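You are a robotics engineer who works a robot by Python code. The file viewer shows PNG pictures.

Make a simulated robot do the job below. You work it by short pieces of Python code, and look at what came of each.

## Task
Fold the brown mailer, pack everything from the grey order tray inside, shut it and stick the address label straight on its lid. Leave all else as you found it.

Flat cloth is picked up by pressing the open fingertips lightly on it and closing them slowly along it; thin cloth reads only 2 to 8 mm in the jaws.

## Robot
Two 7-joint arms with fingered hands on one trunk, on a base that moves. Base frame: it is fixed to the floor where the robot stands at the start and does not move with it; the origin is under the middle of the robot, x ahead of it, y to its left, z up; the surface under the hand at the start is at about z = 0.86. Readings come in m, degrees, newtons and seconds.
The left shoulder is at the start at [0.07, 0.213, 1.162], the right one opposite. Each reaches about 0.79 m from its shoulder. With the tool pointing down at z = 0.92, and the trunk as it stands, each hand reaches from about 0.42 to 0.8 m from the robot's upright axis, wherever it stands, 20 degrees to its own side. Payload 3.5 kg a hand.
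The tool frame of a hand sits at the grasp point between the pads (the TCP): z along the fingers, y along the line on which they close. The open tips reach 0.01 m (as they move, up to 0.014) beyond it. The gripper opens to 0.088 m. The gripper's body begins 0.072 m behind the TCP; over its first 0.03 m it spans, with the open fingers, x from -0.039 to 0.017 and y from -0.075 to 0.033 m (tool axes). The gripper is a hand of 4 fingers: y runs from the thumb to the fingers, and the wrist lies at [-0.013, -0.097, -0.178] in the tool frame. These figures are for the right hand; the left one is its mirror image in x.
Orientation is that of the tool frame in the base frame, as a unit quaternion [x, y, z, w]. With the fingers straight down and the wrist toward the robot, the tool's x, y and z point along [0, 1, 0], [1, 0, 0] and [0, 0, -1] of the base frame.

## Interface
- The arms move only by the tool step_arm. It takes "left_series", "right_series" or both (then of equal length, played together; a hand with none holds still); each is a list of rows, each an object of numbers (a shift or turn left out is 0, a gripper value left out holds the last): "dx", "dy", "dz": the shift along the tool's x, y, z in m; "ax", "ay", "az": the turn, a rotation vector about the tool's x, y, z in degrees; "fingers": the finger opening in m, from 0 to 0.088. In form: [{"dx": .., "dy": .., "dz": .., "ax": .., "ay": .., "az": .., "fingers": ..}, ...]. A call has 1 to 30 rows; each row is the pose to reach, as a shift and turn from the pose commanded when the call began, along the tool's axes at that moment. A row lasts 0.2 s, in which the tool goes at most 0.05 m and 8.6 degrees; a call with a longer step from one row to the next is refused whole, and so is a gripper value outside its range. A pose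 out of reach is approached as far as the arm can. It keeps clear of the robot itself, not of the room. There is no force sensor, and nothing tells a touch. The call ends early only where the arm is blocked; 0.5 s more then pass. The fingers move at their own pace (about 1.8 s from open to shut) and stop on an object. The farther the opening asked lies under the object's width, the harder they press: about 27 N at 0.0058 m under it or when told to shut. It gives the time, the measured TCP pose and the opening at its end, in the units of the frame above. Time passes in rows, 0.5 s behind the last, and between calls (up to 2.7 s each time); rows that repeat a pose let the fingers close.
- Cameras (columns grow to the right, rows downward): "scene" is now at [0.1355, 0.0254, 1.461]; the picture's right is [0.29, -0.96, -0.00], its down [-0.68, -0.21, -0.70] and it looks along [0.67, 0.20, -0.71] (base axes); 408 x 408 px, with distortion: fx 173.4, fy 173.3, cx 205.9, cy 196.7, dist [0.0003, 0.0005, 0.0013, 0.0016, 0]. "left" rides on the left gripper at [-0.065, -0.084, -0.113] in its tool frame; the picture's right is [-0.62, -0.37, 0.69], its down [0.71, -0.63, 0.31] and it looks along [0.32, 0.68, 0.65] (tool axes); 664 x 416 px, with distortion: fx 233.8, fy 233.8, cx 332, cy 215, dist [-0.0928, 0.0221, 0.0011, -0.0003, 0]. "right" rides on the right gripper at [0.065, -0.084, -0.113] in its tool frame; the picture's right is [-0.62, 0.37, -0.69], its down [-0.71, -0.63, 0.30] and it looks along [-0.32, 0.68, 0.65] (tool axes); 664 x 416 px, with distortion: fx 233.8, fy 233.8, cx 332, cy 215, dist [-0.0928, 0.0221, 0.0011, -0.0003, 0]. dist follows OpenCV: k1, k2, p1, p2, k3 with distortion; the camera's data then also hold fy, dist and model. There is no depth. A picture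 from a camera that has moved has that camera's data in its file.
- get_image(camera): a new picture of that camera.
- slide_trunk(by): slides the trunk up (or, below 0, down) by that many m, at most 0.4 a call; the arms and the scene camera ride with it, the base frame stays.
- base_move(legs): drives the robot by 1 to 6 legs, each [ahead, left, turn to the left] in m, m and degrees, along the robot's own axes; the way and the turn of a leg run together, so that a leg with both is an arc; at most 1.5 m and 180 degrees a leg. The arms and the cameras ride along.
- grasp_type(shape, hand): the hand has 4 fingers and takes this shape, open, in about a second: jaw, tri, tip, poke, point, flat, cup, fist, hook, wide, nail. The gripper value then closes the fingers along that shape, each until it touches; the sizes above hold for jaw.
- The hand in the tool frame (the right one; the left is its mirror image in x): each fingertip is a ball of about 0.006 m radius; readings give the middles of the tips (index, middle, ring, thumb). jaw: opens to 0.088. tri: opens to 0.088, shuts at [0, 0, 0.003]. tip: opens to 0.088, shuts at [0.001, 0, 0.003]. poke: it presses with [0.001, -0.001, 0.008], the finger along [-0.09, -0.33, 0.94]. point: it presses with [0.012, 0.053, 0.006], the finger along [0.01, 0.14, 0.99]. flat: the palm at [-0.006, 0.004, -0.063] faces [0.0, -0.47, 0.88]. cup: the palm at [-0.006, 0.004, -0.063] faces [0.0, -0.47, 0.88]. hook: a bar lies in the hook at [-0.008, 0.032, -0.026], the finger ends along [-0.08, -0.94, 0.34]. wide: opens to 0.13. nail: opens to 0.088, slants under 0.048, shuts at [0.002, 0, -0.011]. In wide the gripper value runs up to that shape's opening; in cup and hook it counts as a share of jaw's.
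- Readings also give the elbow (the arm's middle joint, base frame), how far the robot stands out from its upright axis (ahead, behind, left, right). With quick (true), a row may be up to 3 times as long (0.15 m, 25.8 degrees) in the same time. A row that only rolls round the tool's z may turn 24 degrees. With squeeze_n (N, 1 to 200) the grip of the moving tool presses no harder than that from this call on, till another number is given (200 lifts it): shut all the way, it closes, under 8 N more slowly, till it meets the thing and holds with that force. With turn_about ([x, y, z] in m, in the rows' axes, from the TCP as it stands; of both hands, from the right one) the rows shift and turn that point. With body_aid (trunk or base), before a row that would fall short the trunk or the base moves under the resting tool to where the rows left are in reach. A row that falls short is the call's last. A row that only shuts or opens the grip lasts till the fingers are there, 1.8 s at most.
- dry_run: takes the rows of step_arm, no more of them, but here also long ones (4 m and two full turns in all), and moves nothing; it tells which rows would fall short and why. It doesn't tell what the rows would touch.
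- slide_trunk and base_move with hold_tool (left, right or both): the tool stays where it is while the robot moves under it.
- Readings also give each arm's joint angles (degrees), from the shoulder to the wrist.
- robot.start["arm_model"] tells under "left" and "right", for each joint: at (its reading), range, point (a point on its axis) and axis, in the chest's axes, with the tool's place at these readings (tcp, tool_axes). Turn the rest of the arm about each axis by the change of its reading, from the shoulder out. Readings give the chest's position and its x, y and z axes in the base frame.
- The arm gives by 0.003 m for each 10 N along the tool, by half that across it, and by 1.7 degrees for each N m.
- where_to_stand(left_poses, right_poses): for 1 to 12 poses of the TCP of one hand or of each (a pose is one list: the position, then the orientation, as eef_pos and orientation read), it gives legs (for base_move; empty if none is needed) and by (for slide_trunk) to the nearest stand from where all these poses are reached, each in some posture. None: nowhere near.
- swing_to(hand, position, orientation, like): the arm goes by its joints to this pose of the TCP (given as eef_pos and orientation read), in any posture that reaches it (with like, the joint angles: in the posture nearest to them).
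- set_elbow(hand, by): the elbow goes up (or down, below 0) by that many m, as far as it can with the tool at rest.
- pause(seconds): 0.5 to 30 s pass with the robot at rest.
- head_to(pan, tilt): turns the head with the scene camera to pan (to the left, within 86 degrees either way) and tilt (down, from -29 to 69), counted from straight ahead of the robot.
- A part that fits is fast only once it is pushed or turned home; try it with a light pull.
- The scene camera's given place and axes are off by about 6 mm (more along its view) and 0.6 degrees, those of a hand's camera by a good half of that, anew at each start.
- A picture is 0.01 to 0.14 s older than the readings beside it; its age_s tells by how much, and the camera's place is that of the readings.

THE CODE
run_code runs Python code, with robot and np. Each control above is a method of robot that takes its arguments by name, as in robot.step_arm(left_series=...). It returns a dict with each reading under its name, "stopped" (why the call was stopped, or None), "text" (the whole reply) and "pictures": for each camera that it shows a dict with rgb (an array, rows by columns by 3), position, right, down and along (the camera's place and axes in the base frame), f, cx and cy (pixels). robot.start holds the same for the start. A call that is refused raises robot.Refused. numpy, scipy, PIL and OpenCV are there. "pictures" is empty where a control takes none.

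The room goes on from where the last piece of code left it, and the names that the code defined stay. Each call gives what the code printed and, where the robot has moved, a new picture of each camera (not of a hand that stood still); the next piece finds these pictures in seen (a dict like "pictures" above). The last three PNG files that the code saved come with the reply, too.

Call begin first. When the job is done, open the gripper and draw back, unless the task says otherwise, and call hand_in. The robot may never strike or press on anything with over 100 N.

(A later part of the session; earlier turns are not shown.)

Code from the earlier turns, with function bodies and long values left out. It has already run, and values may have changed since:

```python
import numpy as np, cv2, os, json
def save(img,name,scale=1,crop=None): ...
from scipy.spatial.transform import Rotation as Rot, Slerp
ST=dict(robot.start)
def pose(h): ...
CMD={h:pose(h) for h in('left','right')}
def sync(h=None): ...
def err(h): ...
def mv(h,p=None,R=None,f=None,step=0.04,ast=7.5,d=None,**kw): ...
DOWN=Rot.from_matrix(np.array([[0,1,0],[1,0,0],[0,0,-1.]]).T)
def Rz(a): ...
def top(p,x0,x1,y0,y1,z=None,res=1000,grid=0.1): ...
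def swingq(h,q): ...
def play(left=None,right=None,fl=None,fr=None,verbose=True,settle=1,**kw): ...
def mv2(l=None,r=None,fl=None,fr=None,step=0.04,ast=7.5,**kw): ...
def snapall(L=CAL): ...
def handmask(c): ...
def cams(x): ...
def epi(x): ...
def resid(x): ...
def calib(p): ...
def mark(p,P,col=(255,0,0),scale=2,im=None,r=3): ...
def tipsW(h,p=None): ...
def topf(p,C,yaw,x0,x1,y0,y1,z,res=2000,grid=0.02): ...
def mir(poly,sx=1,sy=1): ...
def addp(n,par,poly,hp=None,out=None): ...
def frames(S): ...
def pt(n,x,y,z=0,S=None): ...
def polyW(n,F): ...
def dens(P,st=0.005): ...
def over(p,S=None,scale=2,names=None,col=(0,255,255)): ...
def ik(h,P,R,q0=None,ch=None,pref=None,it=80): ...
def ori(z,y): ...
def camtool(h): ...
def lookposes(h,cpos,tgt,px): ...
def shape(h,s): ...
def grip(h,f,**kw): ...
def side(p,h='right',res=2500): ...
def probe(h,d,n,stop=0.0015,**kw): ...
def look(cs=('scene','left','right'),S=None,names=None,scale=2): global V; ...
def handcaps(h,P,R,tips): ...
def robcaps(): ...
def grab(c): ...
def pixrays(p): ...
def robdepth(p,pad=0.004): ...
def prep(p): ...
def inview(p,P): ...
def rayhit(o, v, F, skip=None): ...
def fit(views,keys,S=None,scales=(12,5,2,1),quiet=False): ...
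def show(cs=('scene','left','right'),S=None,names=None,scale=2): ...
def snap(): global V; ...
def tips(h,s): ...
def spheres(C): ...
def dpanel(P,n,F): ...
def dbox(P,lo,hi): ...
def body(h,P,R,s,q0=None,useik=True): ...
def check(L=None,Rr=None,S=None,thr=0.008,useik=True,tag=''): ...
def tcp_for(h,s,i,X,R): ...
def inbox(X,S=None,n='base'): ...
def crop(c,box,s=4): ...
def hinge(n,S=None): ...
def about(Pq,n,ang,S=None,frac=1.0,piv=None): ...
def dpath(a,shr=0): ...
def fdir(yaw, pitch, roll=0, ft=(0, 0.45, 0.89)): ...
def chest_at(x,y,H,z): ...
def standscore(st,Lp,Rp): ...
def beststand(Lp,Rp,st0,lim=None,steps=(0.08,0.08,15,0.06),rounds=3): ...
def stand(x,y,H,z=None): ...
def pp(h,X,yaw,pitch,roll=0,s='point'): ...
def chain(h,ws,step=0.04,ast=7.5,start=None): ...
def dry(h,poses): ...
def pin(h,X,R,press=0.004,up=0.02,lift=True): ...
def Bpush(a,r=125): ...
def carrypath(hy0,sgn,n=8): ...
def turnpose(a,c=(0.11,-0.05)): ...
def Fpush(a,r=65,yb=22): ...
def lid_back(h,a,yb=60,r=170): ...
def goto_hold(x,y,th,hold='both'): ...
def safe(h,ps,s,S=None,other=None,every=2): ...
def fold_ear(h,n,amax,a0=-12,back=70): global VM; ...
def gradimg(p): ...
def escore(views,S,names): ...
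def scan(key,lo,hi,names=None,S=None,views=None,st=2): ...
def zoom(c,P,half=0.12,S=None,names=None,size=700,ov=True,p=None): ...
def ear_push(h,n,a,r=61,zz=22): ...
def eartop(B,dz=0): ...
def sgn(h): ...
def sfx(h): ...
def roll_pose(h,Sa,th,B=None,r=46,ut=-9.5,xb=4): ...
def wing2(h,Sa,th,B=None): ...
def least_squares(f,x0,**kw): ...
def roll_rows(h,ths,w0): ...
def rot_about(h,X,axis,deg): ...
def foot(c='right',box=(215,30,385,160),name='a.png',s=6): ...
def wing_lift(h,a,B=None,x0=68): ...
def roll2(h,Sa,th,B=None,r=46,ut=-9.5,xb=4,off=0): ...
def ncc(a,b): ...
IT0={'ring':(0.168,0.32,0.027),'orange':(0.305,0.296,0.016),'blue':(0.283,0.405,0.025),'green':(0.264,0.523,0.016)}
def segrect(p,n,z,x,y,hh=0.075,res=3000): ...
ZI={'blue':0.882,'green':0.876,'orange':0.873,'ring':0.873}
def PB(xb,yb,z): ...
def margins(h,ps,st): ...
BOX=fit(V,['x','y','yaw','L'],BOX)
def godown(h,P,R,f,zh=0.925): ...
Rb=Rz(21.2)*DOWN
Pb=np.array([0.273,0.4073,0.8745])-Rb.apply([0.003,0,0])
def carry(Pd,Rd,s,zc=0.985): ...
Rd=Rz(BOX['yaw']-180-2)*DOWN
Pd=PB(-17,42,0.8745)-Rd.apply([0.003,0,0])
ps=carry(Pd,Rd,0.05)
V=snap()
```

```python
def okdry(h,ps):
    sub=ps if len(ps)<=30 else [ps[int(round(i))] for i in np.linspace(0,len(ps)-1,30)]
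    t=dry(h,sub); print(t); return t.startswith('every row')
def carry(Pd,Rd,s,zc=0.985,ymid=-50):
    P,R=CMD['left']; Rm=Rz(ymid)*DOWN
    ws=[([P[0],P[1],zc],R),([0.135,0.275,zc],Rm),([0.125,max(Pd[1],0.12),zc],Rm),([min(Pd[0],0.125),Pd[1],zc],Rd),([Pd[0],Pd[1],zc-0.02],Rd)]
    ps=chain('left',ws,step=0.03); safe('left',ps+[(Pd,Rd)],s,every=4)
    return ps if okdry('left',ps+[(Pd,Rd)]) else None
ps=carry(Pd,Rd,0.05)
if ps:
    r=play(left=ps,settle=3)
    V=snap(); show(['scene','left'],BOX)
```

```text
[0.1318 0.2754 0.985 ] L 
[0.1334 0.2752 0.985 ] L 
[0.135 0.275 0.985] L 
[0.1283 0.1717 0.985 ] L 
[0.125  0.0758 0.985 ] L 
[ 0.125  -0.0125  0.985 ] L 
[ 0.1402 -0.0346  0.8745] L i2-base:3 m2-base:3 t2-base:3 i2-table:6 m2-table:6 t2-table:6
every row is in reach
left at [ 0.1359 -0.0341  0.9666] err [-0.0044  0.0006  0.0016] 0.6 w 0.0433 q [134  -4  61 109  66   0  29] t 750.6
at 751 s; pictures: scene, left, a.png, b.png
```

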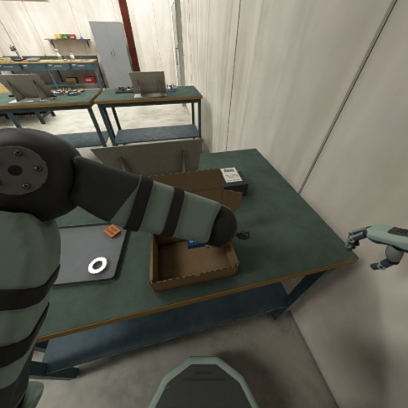

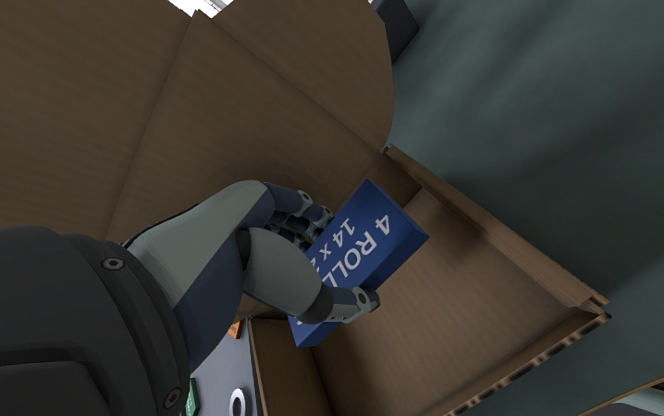

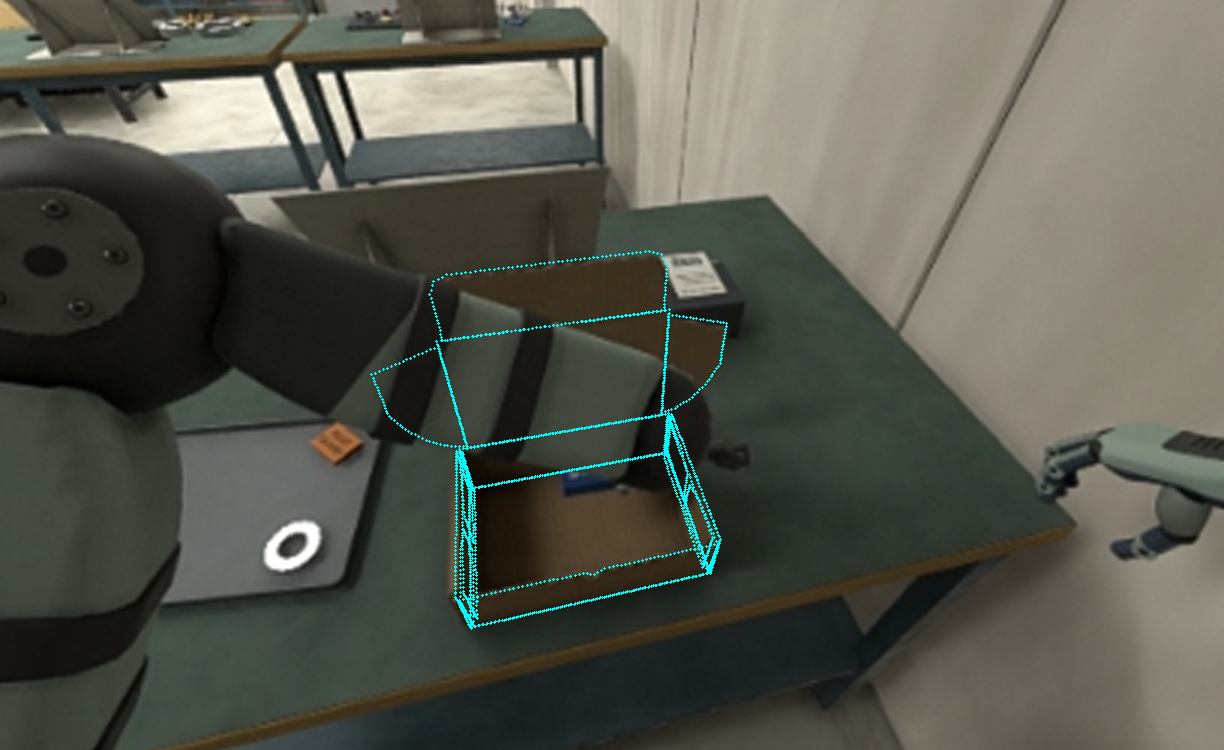

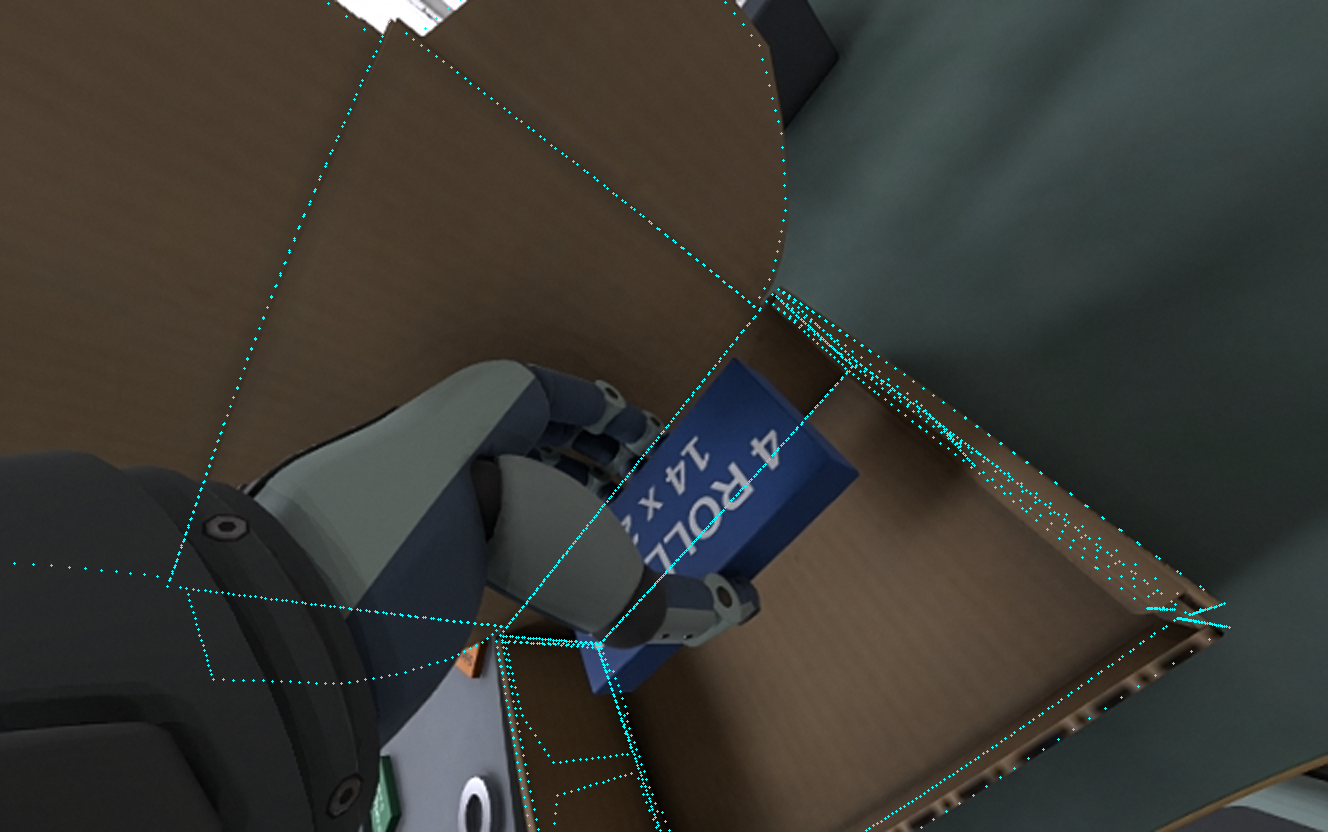

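```python
def putdown(Pd,Rd,fo,zc=0.985):
    mv('left',Pd+[0,0,0.012],Rd,step=0.02,settle=2)
    mv('left',Pd,Rd,step=0.004,settle=2)
    grip('left',fo,settle=2)
    mv('left',[Pd[0]-0.003,Pd[1],zc],Rd,step=0.025)
putdown(Pd+[0.002,0.003,-0.0005],Rd,0.063)
V=snap(); save(top(V['left'],0.02,0.24,-0.14,0.16,0.882,2500,0.05),'a.png')
```

```text
left at [ 0.1378 -0.0328  0.886 ] err [-0.0044 -0.0011 -0.    ] 0.5 w 0.0433 q [124  -8  54 109  63  11  33] t 752.0
left at [ 0.1388 -0.0321  0.8736] err [-0.0034 -0.0005 -0.0004] 0.5 w 0.0433 q [122  -9  53 108  62  12  33] t 753.1
left at [ 0.1388 -0.032   0.874 ] err [-0.0034 -0.0004 -0.    ] 0.6 w 0.0622 q [122  -9  53 108  62  12  33] t 754.9
left at [ 0.1357 -0.0307  0.9849] err [-0.0035  0.0009 -0.0001] 0.6 w 0.0622 q [136  -2  62 110  67  -2  27] t 756.5
at 757 s; pictures: scene, left, a.png
```

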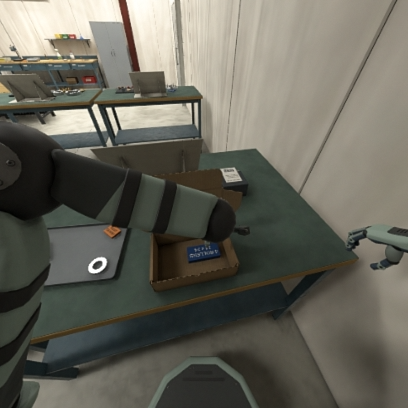

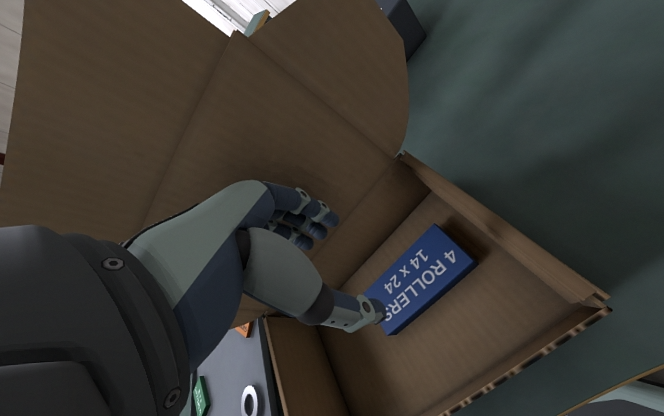

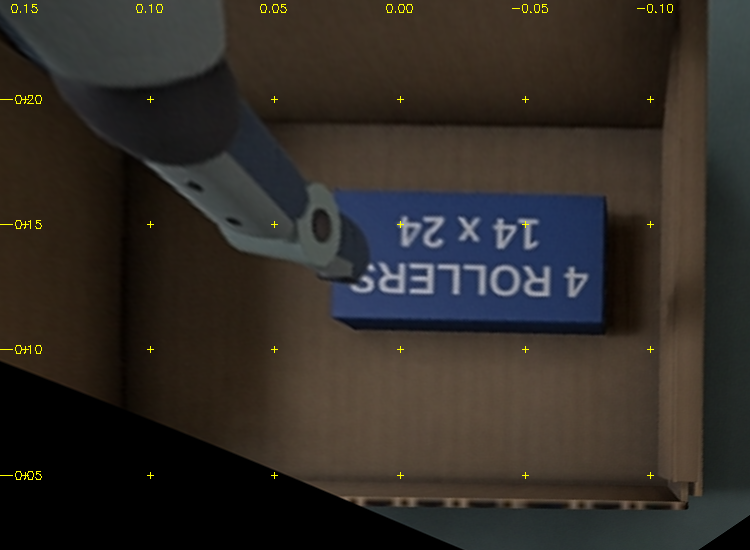

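```python
def backto(P,R,f,zc=0.985):
    Pc,Rc=CMD['left']; Rm=Rz(-50)*DOWN
    ws=[([min(Pc[0],0.12),Pc[1],zc],Rc),([0.125,max(Pc[1],0.12),zc],Rm),([0.135,0.275,zc],Rm),(P,R)]
    ps=chain('left',ws,step=0.04); safe('left',ps,f if f<1 else 0.06,every=5)
    if okdry('left',ps): return play(left=ps,fl=f,settle=3)
Rg=Rz(-67)*DOWN
backto([0.25,0.53,0.96],Rg,0.058)
V=snap()
g=segrect(V['left'],'green',ZI['green'],0.26,0.523); print(g)
save(top(V['left'],0.12,0.40,0.40,0.64,0.876,3000,0.02),'a.png')
```

```text
[ 0.12   -0.0316  0.985 ] L 
[0.1236 0.0767 0.985 ] L 
[0.1325 0.2363 0.985 ] L 
[0.1925 0.4025 0.9725] L 
[0.25 0.53 0.96] L 
every row is in reach
left at [0.2484 0.5295 0.9622] err [-0.0016 -0.0005  0.0022] 0.4 w 0.058 q [ 124   57   19   36   53  -80 -148] t 762.2
[  0.2578   0.5231  43.5254  78.1147 -66.8605]
at 762 s; pictures: scene, left, a.png
```

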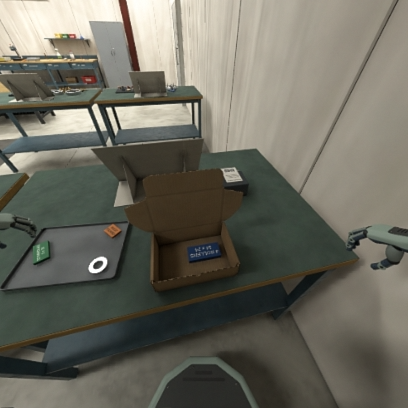

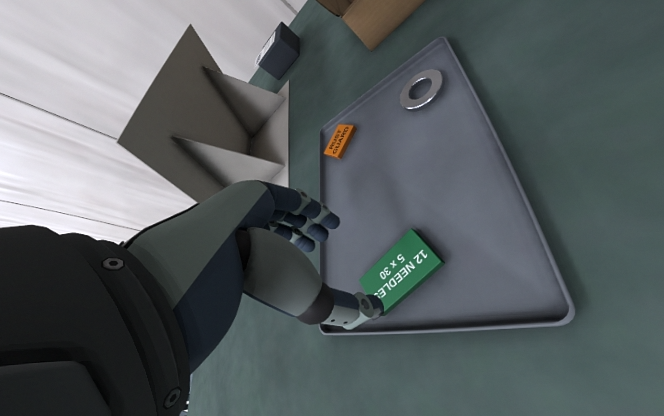

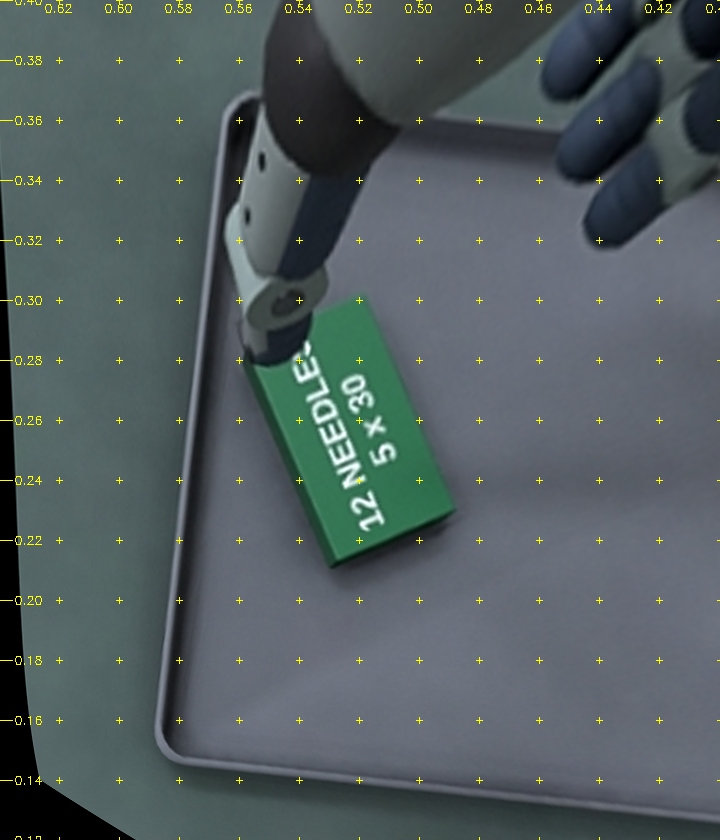

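```python
def godown(h,P,R,f,zh=0.905):
    P=np.array(P,float)
    mv(h,[P[0],P[1],zh],R,f=f,settle=3,verbose=False)
    e=err(h)[0]; print('hover err',e)
    r=mv(h,P-0.8*e*[1,1,0],R,step=0.012,settle=2); return r
Pg=np.array([0.2585,0.5228,0.8728])-Rg.apply([0.002,0,0])
godown('left',Pg,Rg,0.058); print(tipsW('left'))
grip('left',0.0,settle=3,squeeze_n=14); print(ST['left_fingertips'])
mv('left',d=[0,0,0.03],step=0.012,verbose=False)
mv('left',d=[0,0,0.04]); print(ST['left_fingertips'])
```

```text
hover err [-0.      0.0005  0.0026]
left at [0.2564 0.5203 0.8734] err [-0.0003 -0.0013  0.0006] 0.4 w 0.058 q [ 110   62   34   41   43  -69 -142] t 764.4
[[0.2645 0.4862 0.871 ]
 [0.2782 0.4914 0.8709]
 [0.2917 0.4972 0.8731]
 [0.243  0.5533 0.8706]]
left at [0.2565 0.5203 0.8735] err [-0.0002 -0.0013  0.0007] 0.4 w 0.0375 q [ 110   62   34   41   43  -69 -142] t 766.2
[[-0.0042, 0.0252, 0.0029], [0.0094, 0.0246, 0.0027], [0.0225, 0.0241, -0.0005], [-0.0007, -0.0273, 0.0027]]
left at [0.2544 0.5184 0.9435] err [-0.0023 -0.0032  0.0007] 0.4 w 0.037 q [ 122   58   24   39   53  -74 -147] t 768.1
[[-0.0055, 0.024, 0.0026], [0.0094, 0.0246, 0.0027], [0.0225, 0.0241, -0.0005], [0.0004, -0.0274, 0.0021]]
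at 768 s; pictures: scene, left
```

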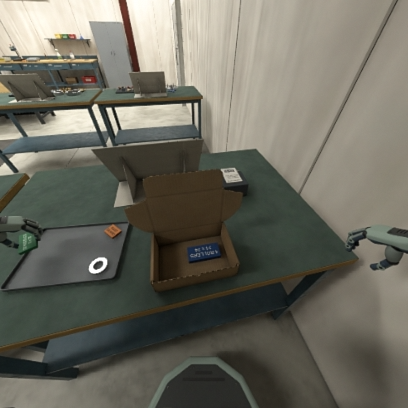

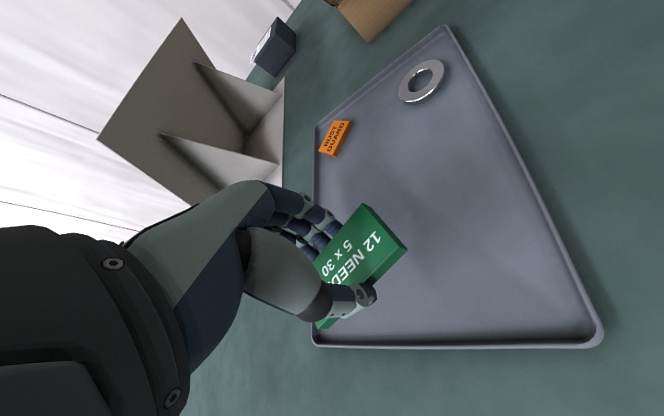

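```python
def carry(Pd,Rd,s,zc=0.985,ymid=-50):
    P,R=CMD['left']; Rm=Rz(ymid)*DOWN
    ws=[([P[0],P[1],zc],R),([0.135,0.275,zc],Rm),([0.125,max(Pd[1],0.12),zc],Rm),([min(Pd[0],0.135),Pd[1],zc],Rd),([Pd[0],Pd[1],zc-0.02],Rd)]
    ps=chain('left',ws,step=0.03); safe('left',ps+[(Pd,Rd)],s,every=4)
    return ps if okdry('left',ps+[(Pd,Rd)]) else None
Rd=Rz(BOX['yaw']-180-4)*DOWN; Pd=PB(-24,-62,0.8738)-Rd.apply([0.003,0,0])
ps=carry(Pd,Rd,0.045)
if ps:
    r=play(left=ps,settle=3)
    V=snap(); zt=pose('left')[0][2]+0.0025
    print(np.round(segrect(V['left'],'green',zt,*pose('left')[0][:2]),4))
    save(top(V['left'],0.04,0.24,-0.04,0.18,zt,3000,0.02),'a.png')
```

```text
[0.2567 0.5216 0.9639] L 
[0.2202 0.4476 0.985 ] L 
[0.1715 0.349  0.985 ] L 
[0.1333 0.2492 0.985 ] L 
[0.1267 0.1458 0.985 ] L 
[0.1293 0.0983 0.985 ] L 
[0.135  0.0694 0.985 ] L 
[0.1474 0.0694 0.8738] L i2-base:2 m2-base:2 r2-base:5 t2-base:2 r1-B:4 r2-B:5 i2-table:5 m2-table:5 t2-table:5
every row is in reach
left at [0.1447 0.0702 0.9657] err [-0.0027  0.0008  0.0007] 0.8 w 0.0368 q [137  16  56 127  64   9  23] t 774.7
[ 0.1405  0.0608 41.7985 57.1599 -2.8864]
at 775 s; pictures: scene, left, a.png
```

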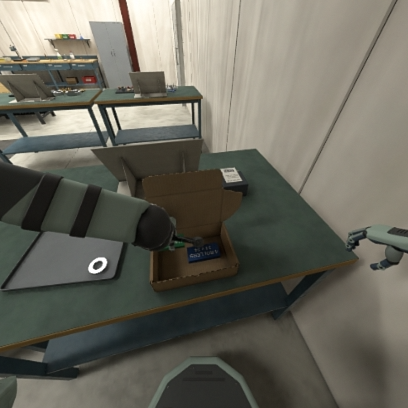

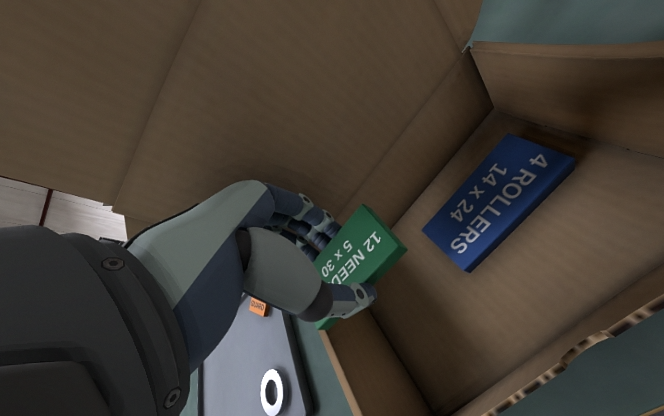

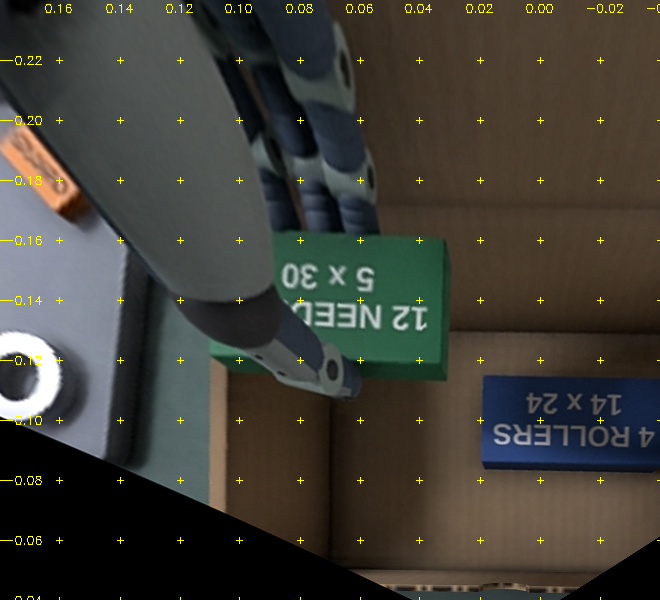

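```python
putdown(Pd+[-0.001,0.004,0],Rd,0.054)
V=snap(); save(top(V['left'],0.02,0.24,-0.14,0.16,0.878,2500,0.05),'a.png')
Ro=Rz(-48)*DOWN
r=backto([0.29,0.315,0.95],Ro,0.056)
shape('left','tip'); grip('left',0.056,settle=3); print(ST['left_fingertips'])
V=snap()
print(segrect(V['left'],'orange',ZI['orange'],0.302,0.298))
save(top(V['left'],0.22,0.38,0.22,0.38,0.873,4000,0.02),'b.png')
```

```text
left at [0.1433 0.0728 0.886 ] err [-0.0031 -0.0006  0.0002] 0.8 w 0.0368 q [126  12  50 127  62  23  26] t 776.2
left at [0.1435 0.0744 0.8737] err [-0.003   0.001  -0.0001] 0.8 w 0.0367 q [124  11  49 126  61  25  26] t 777.2
left at [0.1436 0.0746 0.8734] err [-0.0028  0.0012 -0.0004] 0.8 w 0.0538 q [124  11  49 126  61  25  26] t 779.0
left at [0.1397 0.0745 0.9867] err [-0.0038  0.0011  0.0017] 0.8 w 0.0538 q [141  18  57 128  64   5  22] t 780.6
[0.12   0.0734 0.985 ] L 
[0.1236 0.1067 0.985 ] L 
[0.1325 0.2363 0.985 ] L 
[0.259 0.307 0.957] L 
[0.29  0.315 0.95 ] L 
every row is in reach
left at [0.288  0.3146 0.9524] err [-0.002  -0.0004  0.0024] 0.5 w 0.056 q [132  64  43  89  42 -24 -93] t 785.5
left at [0.2877 0.3144 0.9515] err [-0.0023 -0.0006  0.0015] 0.5 w 0.0539 q [132  64  43  89  42 -24 -93] t 788.0
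[[-0.0009, 0.0333, 0.0029], [0.007, -0.0036, -0.0397], [0.0209, -0.006, -0.0451], [0.0001, -0.0334, 0.0017]]
[  0.3024   0.2974  39.4834  52.7508 -47.7702]
at 788 s; pictures: scene, left, a.png, b.png
```

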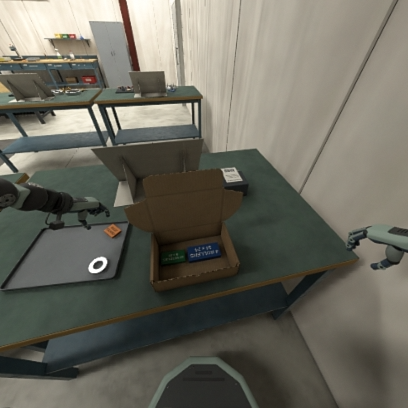

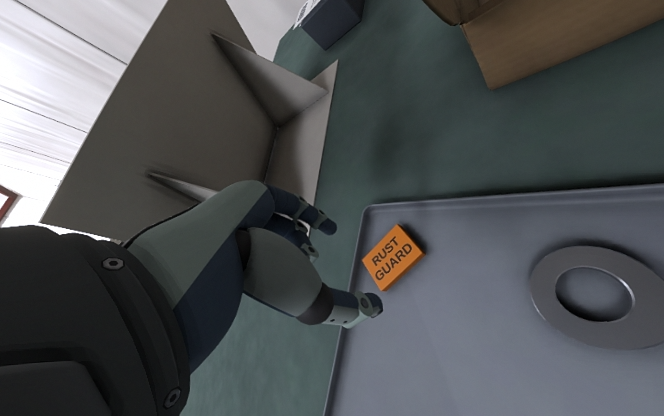

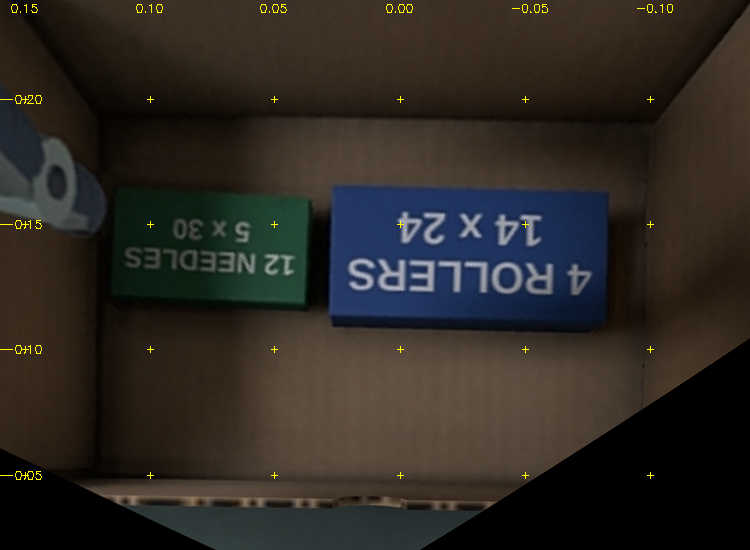

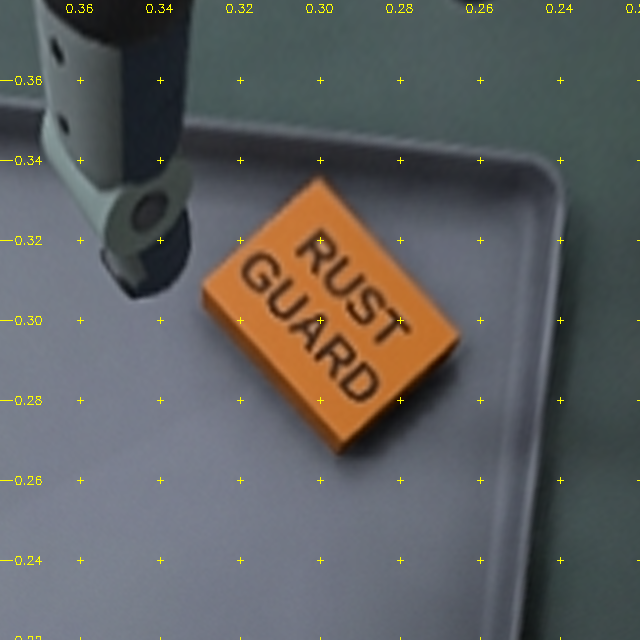

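```python
Po=np.array([0.3024,0.2974,0.8712])
godown('left',Po,Ro,0.056); print(tipsW('left'))
grip('left',0.0,settle=3,squeeze_n=10); print(ST['left_fingertips'])
mv('left',d=[0,0,0.03],step=0.01,verbose=False)
mv('left',d=[0,0,0.03]); print(ST['left_fingertips'])
```

```text
hover err [-0.0013  0.0005  0.0013]
left at [0.3014 0.2961 0.873 ] err [-0.0021 -0.001   0.0018] 0.6 w 0.0545 q [118  60  42  86  29 -19 -91] t 790.7
[[0.3228 0.2705 0.8702]
 [0.304  0.3034 0.9127]
 [0.3128 0.3144 0.9182]
 [0.2778 0.3226 0.8707]]
left at [0.3008 0.2963 0.8748] err [-0.0026 -0.0007  0.0036] 0.7 w 0.0376 q [118  60  42  86  29 -19 -91] t 792.0
[[0.0003, 0.0249, 0.0029], [0.007, -0.0036, -0.0397], [0.0212, -0.0059, -0.0468], [-0.0001, -0.0255, 0.0035]]
left at [0.3028 0.2946 0.932 ] err [-0.0006 -0.0024  0.0008] 0.5 w 0.0346 q [127  60  42  87  36 -23 -89] t 794.1
[[0.0006, 0.0238, 0.0035], [0.0073, -0.0013, -0.0488], [0.0208, -0.0029, -0.055], [-0.0006, -0.0237, 0.0032]]
at 794 s; pictures: scene, left
```

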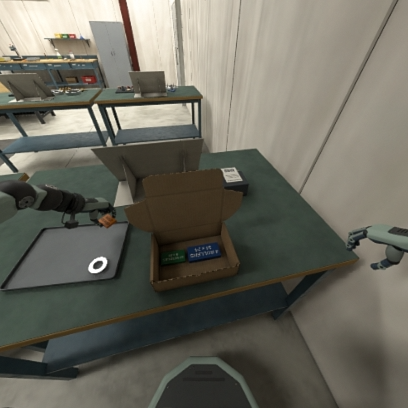

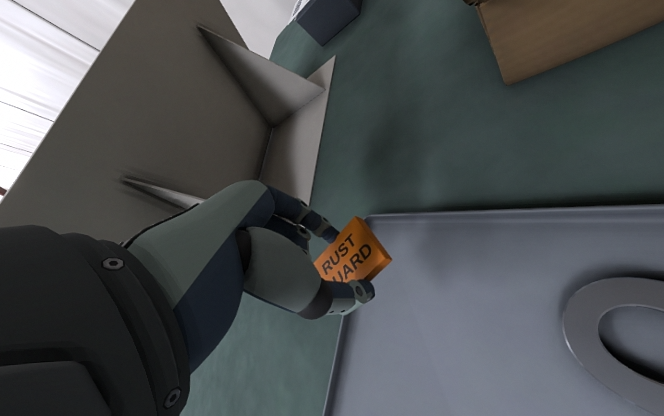

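```python
Rd=Rz(BOX['yaw']-180-88)*DOWN; Pd=np.array([0.085,-0.03,0.874])
P,R=CMD['left']
mv('left',[0.27,0.32,0.985],R,verbose=False)
ps=carry(Pd,Rd,'nail')
if ps:
    r=play(left=ps,settle=3)
    V=snap(); zt=pose('left')[0][2]+0.0
    save(top(V['left'],0.02,0.18,-0.12,0.06,zt,3500,0.02),'a.png')
    save(zoom('right',pose('left')[0],0.06,BOX,ov=False),'b.png')
    save(zoom('left',pose('left')[0],0.05,BOX,ov=False),'c.png')
```

```text
[0.27  0.32  0.985] L 
[0.162 0.284 0.985] L 
[0.13   0.1975 0.985 ] L 
[0.1183 0.095  0.985 ] L 
[ 0.0917 -0.005   0.985 ] L 
[ 0.085 -0.03   0.874] L 
every row is in reach
left at [ 0.0795 -0.029   0.9642] err [-0.0055  0.001  -0.0008] 0.4 w 0.0346 q [125  27  61 118  29 -11 -68] t 800.2
at 800 s; pictures: scene, left, a.png, b.png, c.png
```

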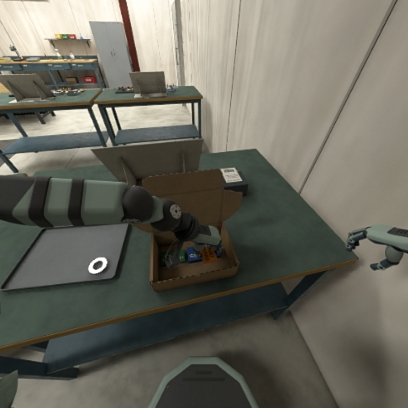

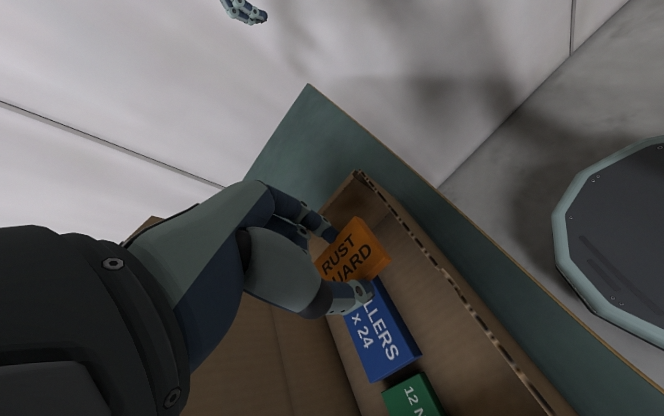

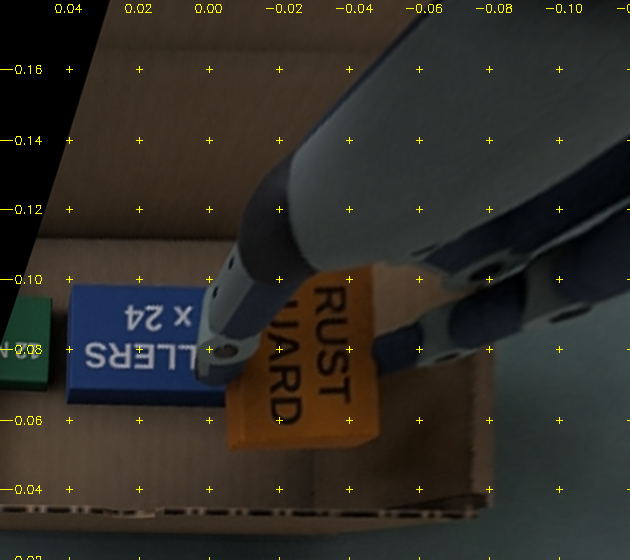

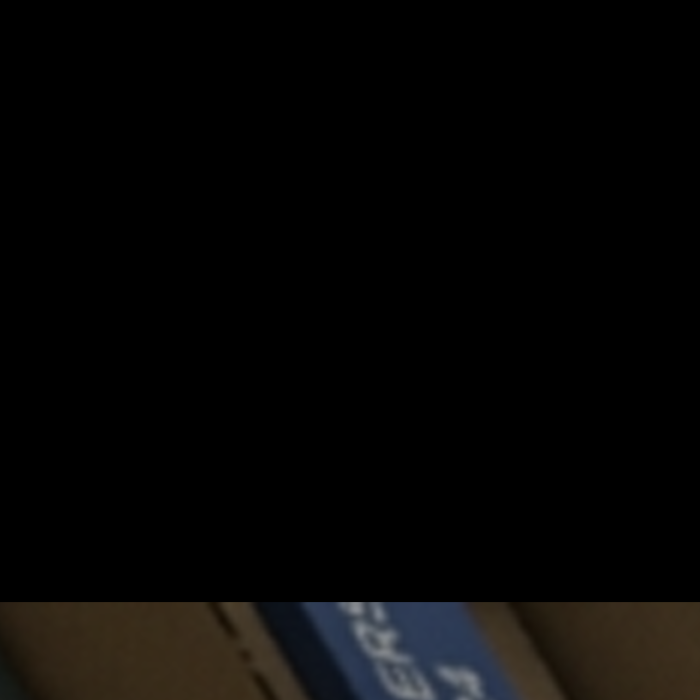

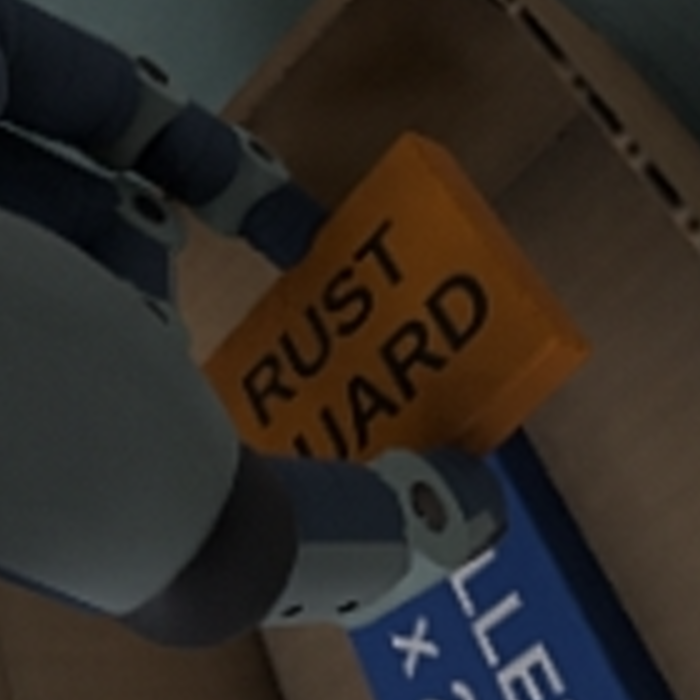

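```python
putdown(Pd+[0.003,0,-0.0008],Rd,0.052)
V=snap(); save(top(V['left'],0.02,0.24,-0.14,0.16,0.876,2500,0.05),'a.png')
Rr=Rz(-65)*DOWN
Pc,Rc=CMD['left']
ps=chain('left',[([0.125,0.12,0.985],Rz(-65)*DOWN),([0.16,0.34,0.985],Rr),([0.16,0.335,0.95],Rr)])
if okdry('left',ps):
    play(left=ps,settle=2)
    shape('left','tri'); grip('left',0.072,settle=3); print(ST['left_fingertips'])
    V=snap()
    save(top(V['left'],0.09,0.25,0.24,0.40,0.873,4000,0.02),'b.png')
```

```text
left at [ 0.0835 -0.0289  0.8852] err [-0.0045  0.0011  0.    ] 0.4 w 0.0346 q [114  25  56 116  24  -1 -75] t 801.8
left at [ 0.0843 -0.03    0.8776] err [-0.0037  0.      0.0044] 0.6 w 0.0339 q [113  25  56 116  23  -1 -76] t 802.9
left at [ 0.0847 -0.0294  0.8738] err [-0.0033  0.0006  0.0006] 0.4 w 0.054 q [113  25  55 116  23   0 -76] t 804.7
left at [ 0.0816 -0.03    0.9854] err [-0.0034  0.      0.0004] 0.4 w 0.0539 q [128  27  63 117  30 -14 -66] t 806.4
every row is in reach
left at [0.1609 0.3379 0.9489] err [ 0.0009  0.0029 -0.0011] 0.7 w 0.0539 q [ 154   87   39  110   67  -24 -113] t 809.9
left at [0.1609 0.338  0.9489] err [ 0.0009  0.003  -0.0011] 0.7 w 0.0741 q [ 154   87   39  110   67  -24 -113] t 812.1
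[[-0.007, 0.0417, 0.0044], [0.0081, 0.0418, 0.0022], [0.021, -0.0065, -0.0469], [0.0003, -0.0432, 0.0028]]
at 812 s; pictures: scene, left, a.png, b.png
```

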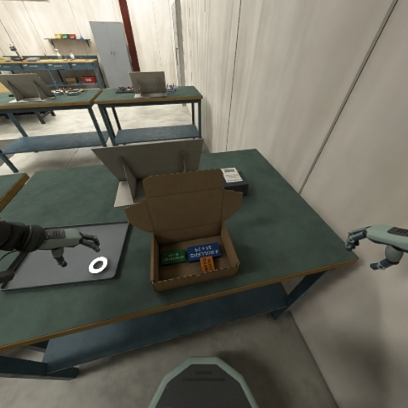

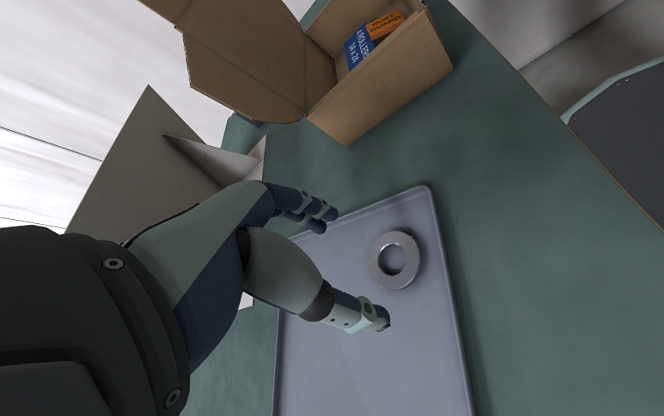

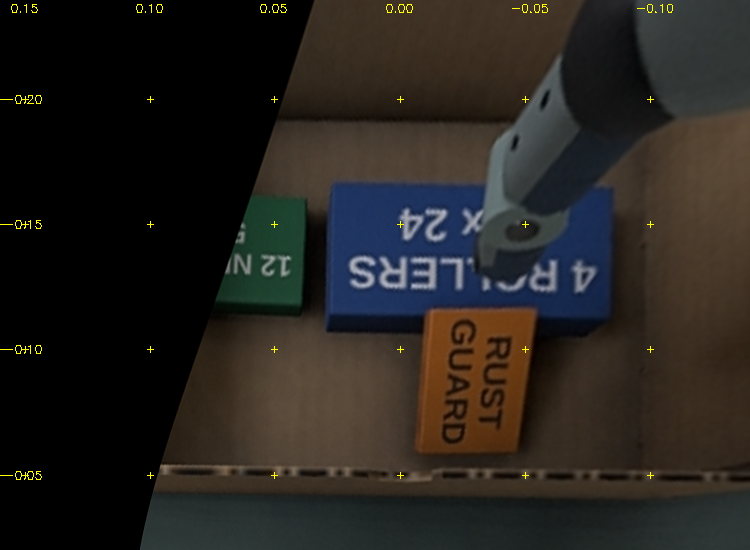

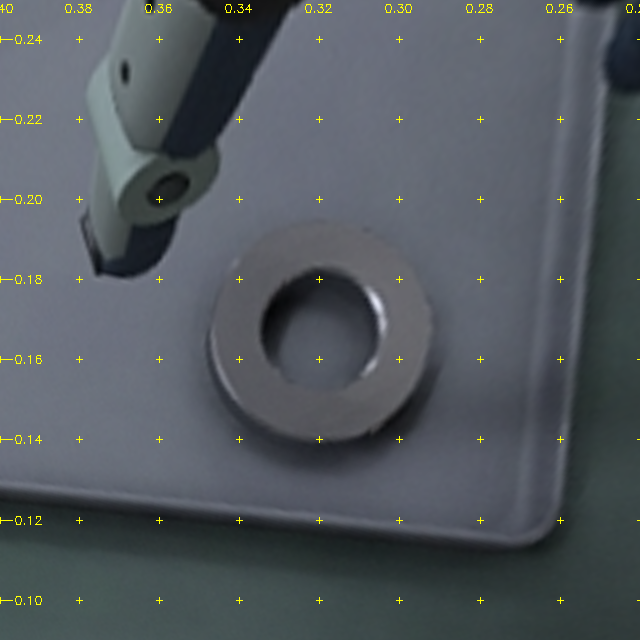

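```python
Pr=np.array([0.167,0.3192,0.873])
godown('left',Pr,Rr,0.072); print(tipsW('left'))
grip('left',0.0,settle=3,squeeze_n=16); print(ST['left_fingertips'])
mv('left',d=[0,0,0.016],step=0.006); 
V=snap(); save(zoom('left',pose('left')[0],0.06,BOX,ov=False),'a.png')
```

```text
hover err [-0.0008  0.0005  0.0009]
left at [0.166  0.3202 0.8733] err [-0.0016  0.0014  0.0003] 0.7 w 0.0736 q [ 142   84   31  111   48  -18 -113] t 814.4
[[0.1773 0.2802 0.8688]
 [0.1908 0.2855 0.8711]
 [0.1821 0.3346 0.9204]
 [0.1484 0.3596 0.8706]]
left at [0.1661 0.3199 0.8733] err [-0.0016  0.0011  0.0003] 0.7 w 0.0488 q [ 142   84   31  111   48  -18 -113] t 816.5
[[-0.0073, 0.0269, 0.003], [0.0079, 0.0286, 0.0032], [0.0214, -0.0058, -0.0515], [0.0004, -0.0325, 0.0033]]
left at [0.1667 0.3178 0.8904] err [-0.001  -0.001   0.0014] 0.7 w 0.0296 q [ 144   85   32  111   51  -18 -112] t 817.5
at 818 s; pictures: scene, left, a.png
```

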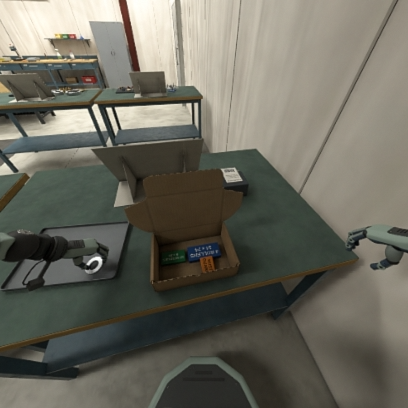

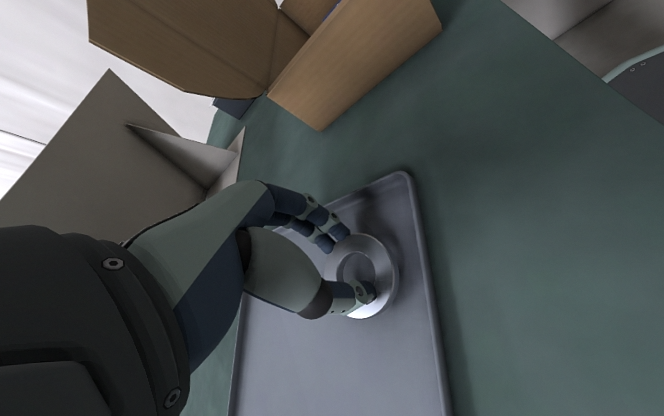

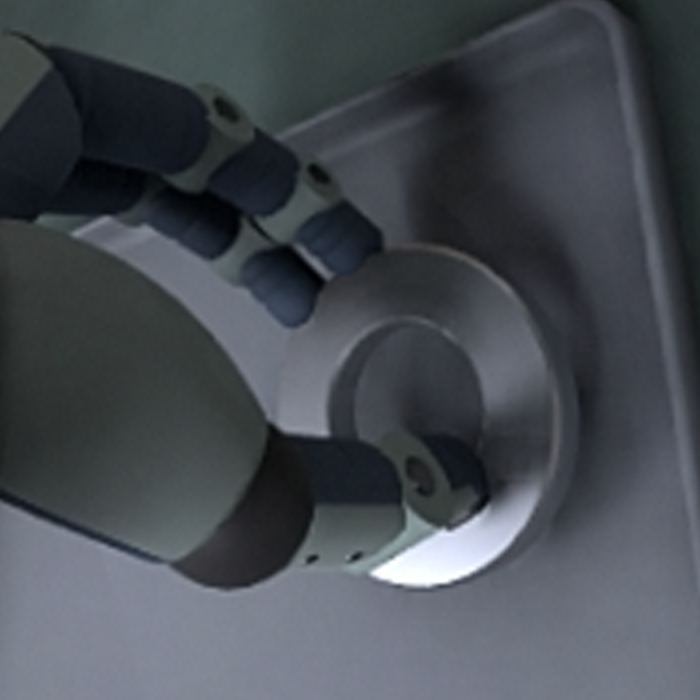

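```python
grip('left',0.072,settle=2)
pA=grab('left')
mv('left',[0.20,0.37,0.93],Rr,settle=3); pB=grab('left')
ims=[top(p,0.127,0.207,0.28,0.36,0.870,8000,0.01) for p in (pA,pB)]
save(np.hstack(ims),'a.png'); print(pA['position'],pB['position'])
```

```text
left at [0.1669 0.3178 0.8904] err [-0.0008 -0.001   0.0014] 0.7 w 0.0698 q [ 144   85   32  111   51  -18 -112] t 818.9
left at [0.1989 0.3688 0.933 ] err [-0.0011 -0.0012  0.003 ] 0.6 w 0.0698 q [ 148   80   34   97   58  -30 -120] t 820.0
[0.0682 0.3686 1.0051] [0.1016 0.4174 1.0479]
at 820 s; pictures: scene, left, a.png
```

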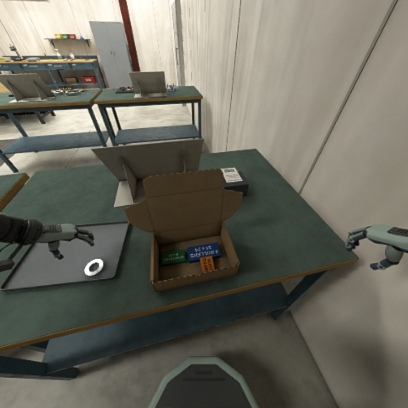

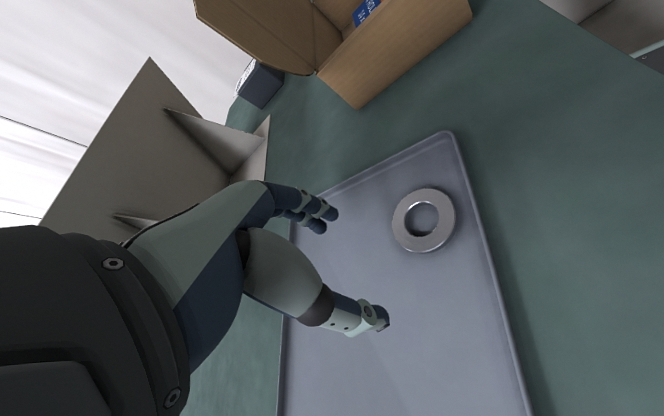

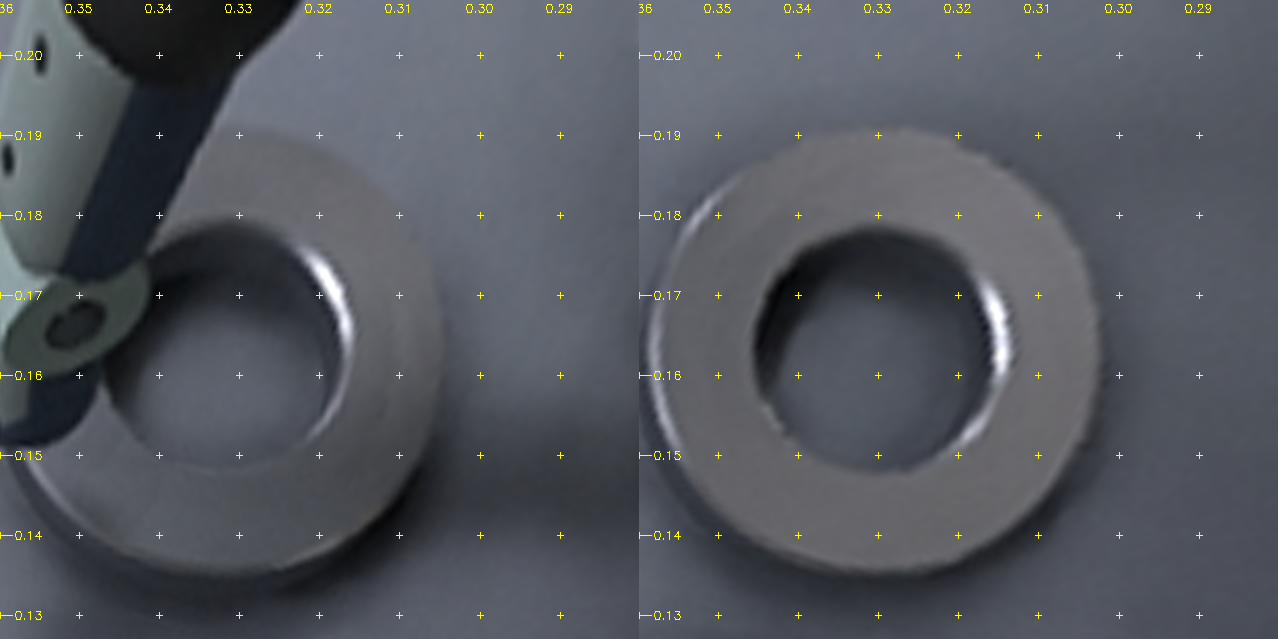

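```python
Pr=np.array([0.1632,0.3305,0.877])
godown('left',Pr,Rr,0.070)
for i in range(6):
    mv('left',d=[0,0,-0.0015],verbose=False,settle=2)
    print(CMD['left'][0][2].round(4),err('left')[0],tipsW('left')[[0,1,3],2])
    if err('left')[0][2]>0.0028: break
```

```text
hover err [-0.0023  0.      0.0023]
left at [0.1634 0.3289 0.8783] err [-0.0016 -0.0015  0.0013] 0.6 w 0.0677 q [ 145   87   30  110   52  -18 -115] t 822.4
0.8755 [-0.0013  0.0007  0.0001] [0.8726 0.8721 0.8734]
0.874 [-0.0011  0.0004  0.0014] [0.8724 0.8719 0.8732]
0.8725 [-0.0007 -0.0012  0.0015] [0.871  0.8705 0.8717]
0.871 [-0.0005 -0.0012  0.0026] [0.8707 0.8702 0.8712]
0.8695 [-0.0005 -0.0016  0.0043] [0.8711 0.8706 0.8712]
at 826 s; pictures: scene, left
```

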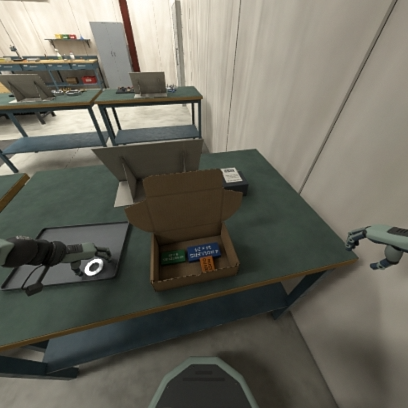

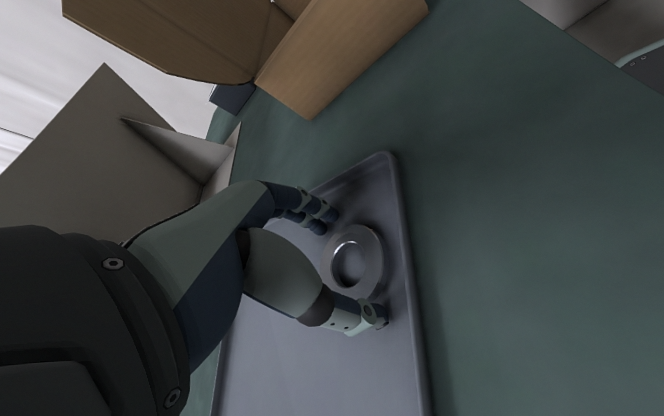

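```python
mv('left',d=[0,0,0.012],step=0.006,verbose=False); mv('left',d=[0,0,0.035],verbose=False)
shape('left','nail'); grip('left',0.023,settle=3); print(ST['left_fingertips'])
ty=Rr.apply([0,1,0])
Pn=np.array([0.1632,0.3305,0.885])+0.02125*ty
mv('left',Pn,Rr,settle=3)
p=grab('left'); im=top(p,0.117,0.217,0.27,0.37,0.870,7000,0.01)
for t in tipsW('left')[[0,3]]:
    cv2.circle(im,(int((0.37-t[1])*7000),int((0.217-t[0])*7000)),42,(255,0,0),1)
save(im,'a.png'); print(tipsW('left'))
```

```text
left at [0.1634 0.3285 0.9184] err [-0.0016 -0.002   0.0019] 0.7 w 0.0222 q [ 150   87   34  110   59  -21 -113] t 831.2
[[-0.0018, 0.0173, -0.0099], [0.008, -0.0034, -0.0399], [0.0212, -0.0059, -0.046], [-0.0011, -0.0188, -0.0122]]
left at [0.1715 0.3109 0.8862] err [-0.0007 -0.0003  0.0012] 0.6 w 0.0232 q [ 144   82   31  111   48  -19 -110] t 832.1
[[0.1774 0.2927 0.8962]
 [0.1771 0.3172 0.9262]
 [0.188  0.3249 0.9324]
 [0.1626 0.3275 0.8984]]
at 832 s; pictures: scene, left, a.png
```

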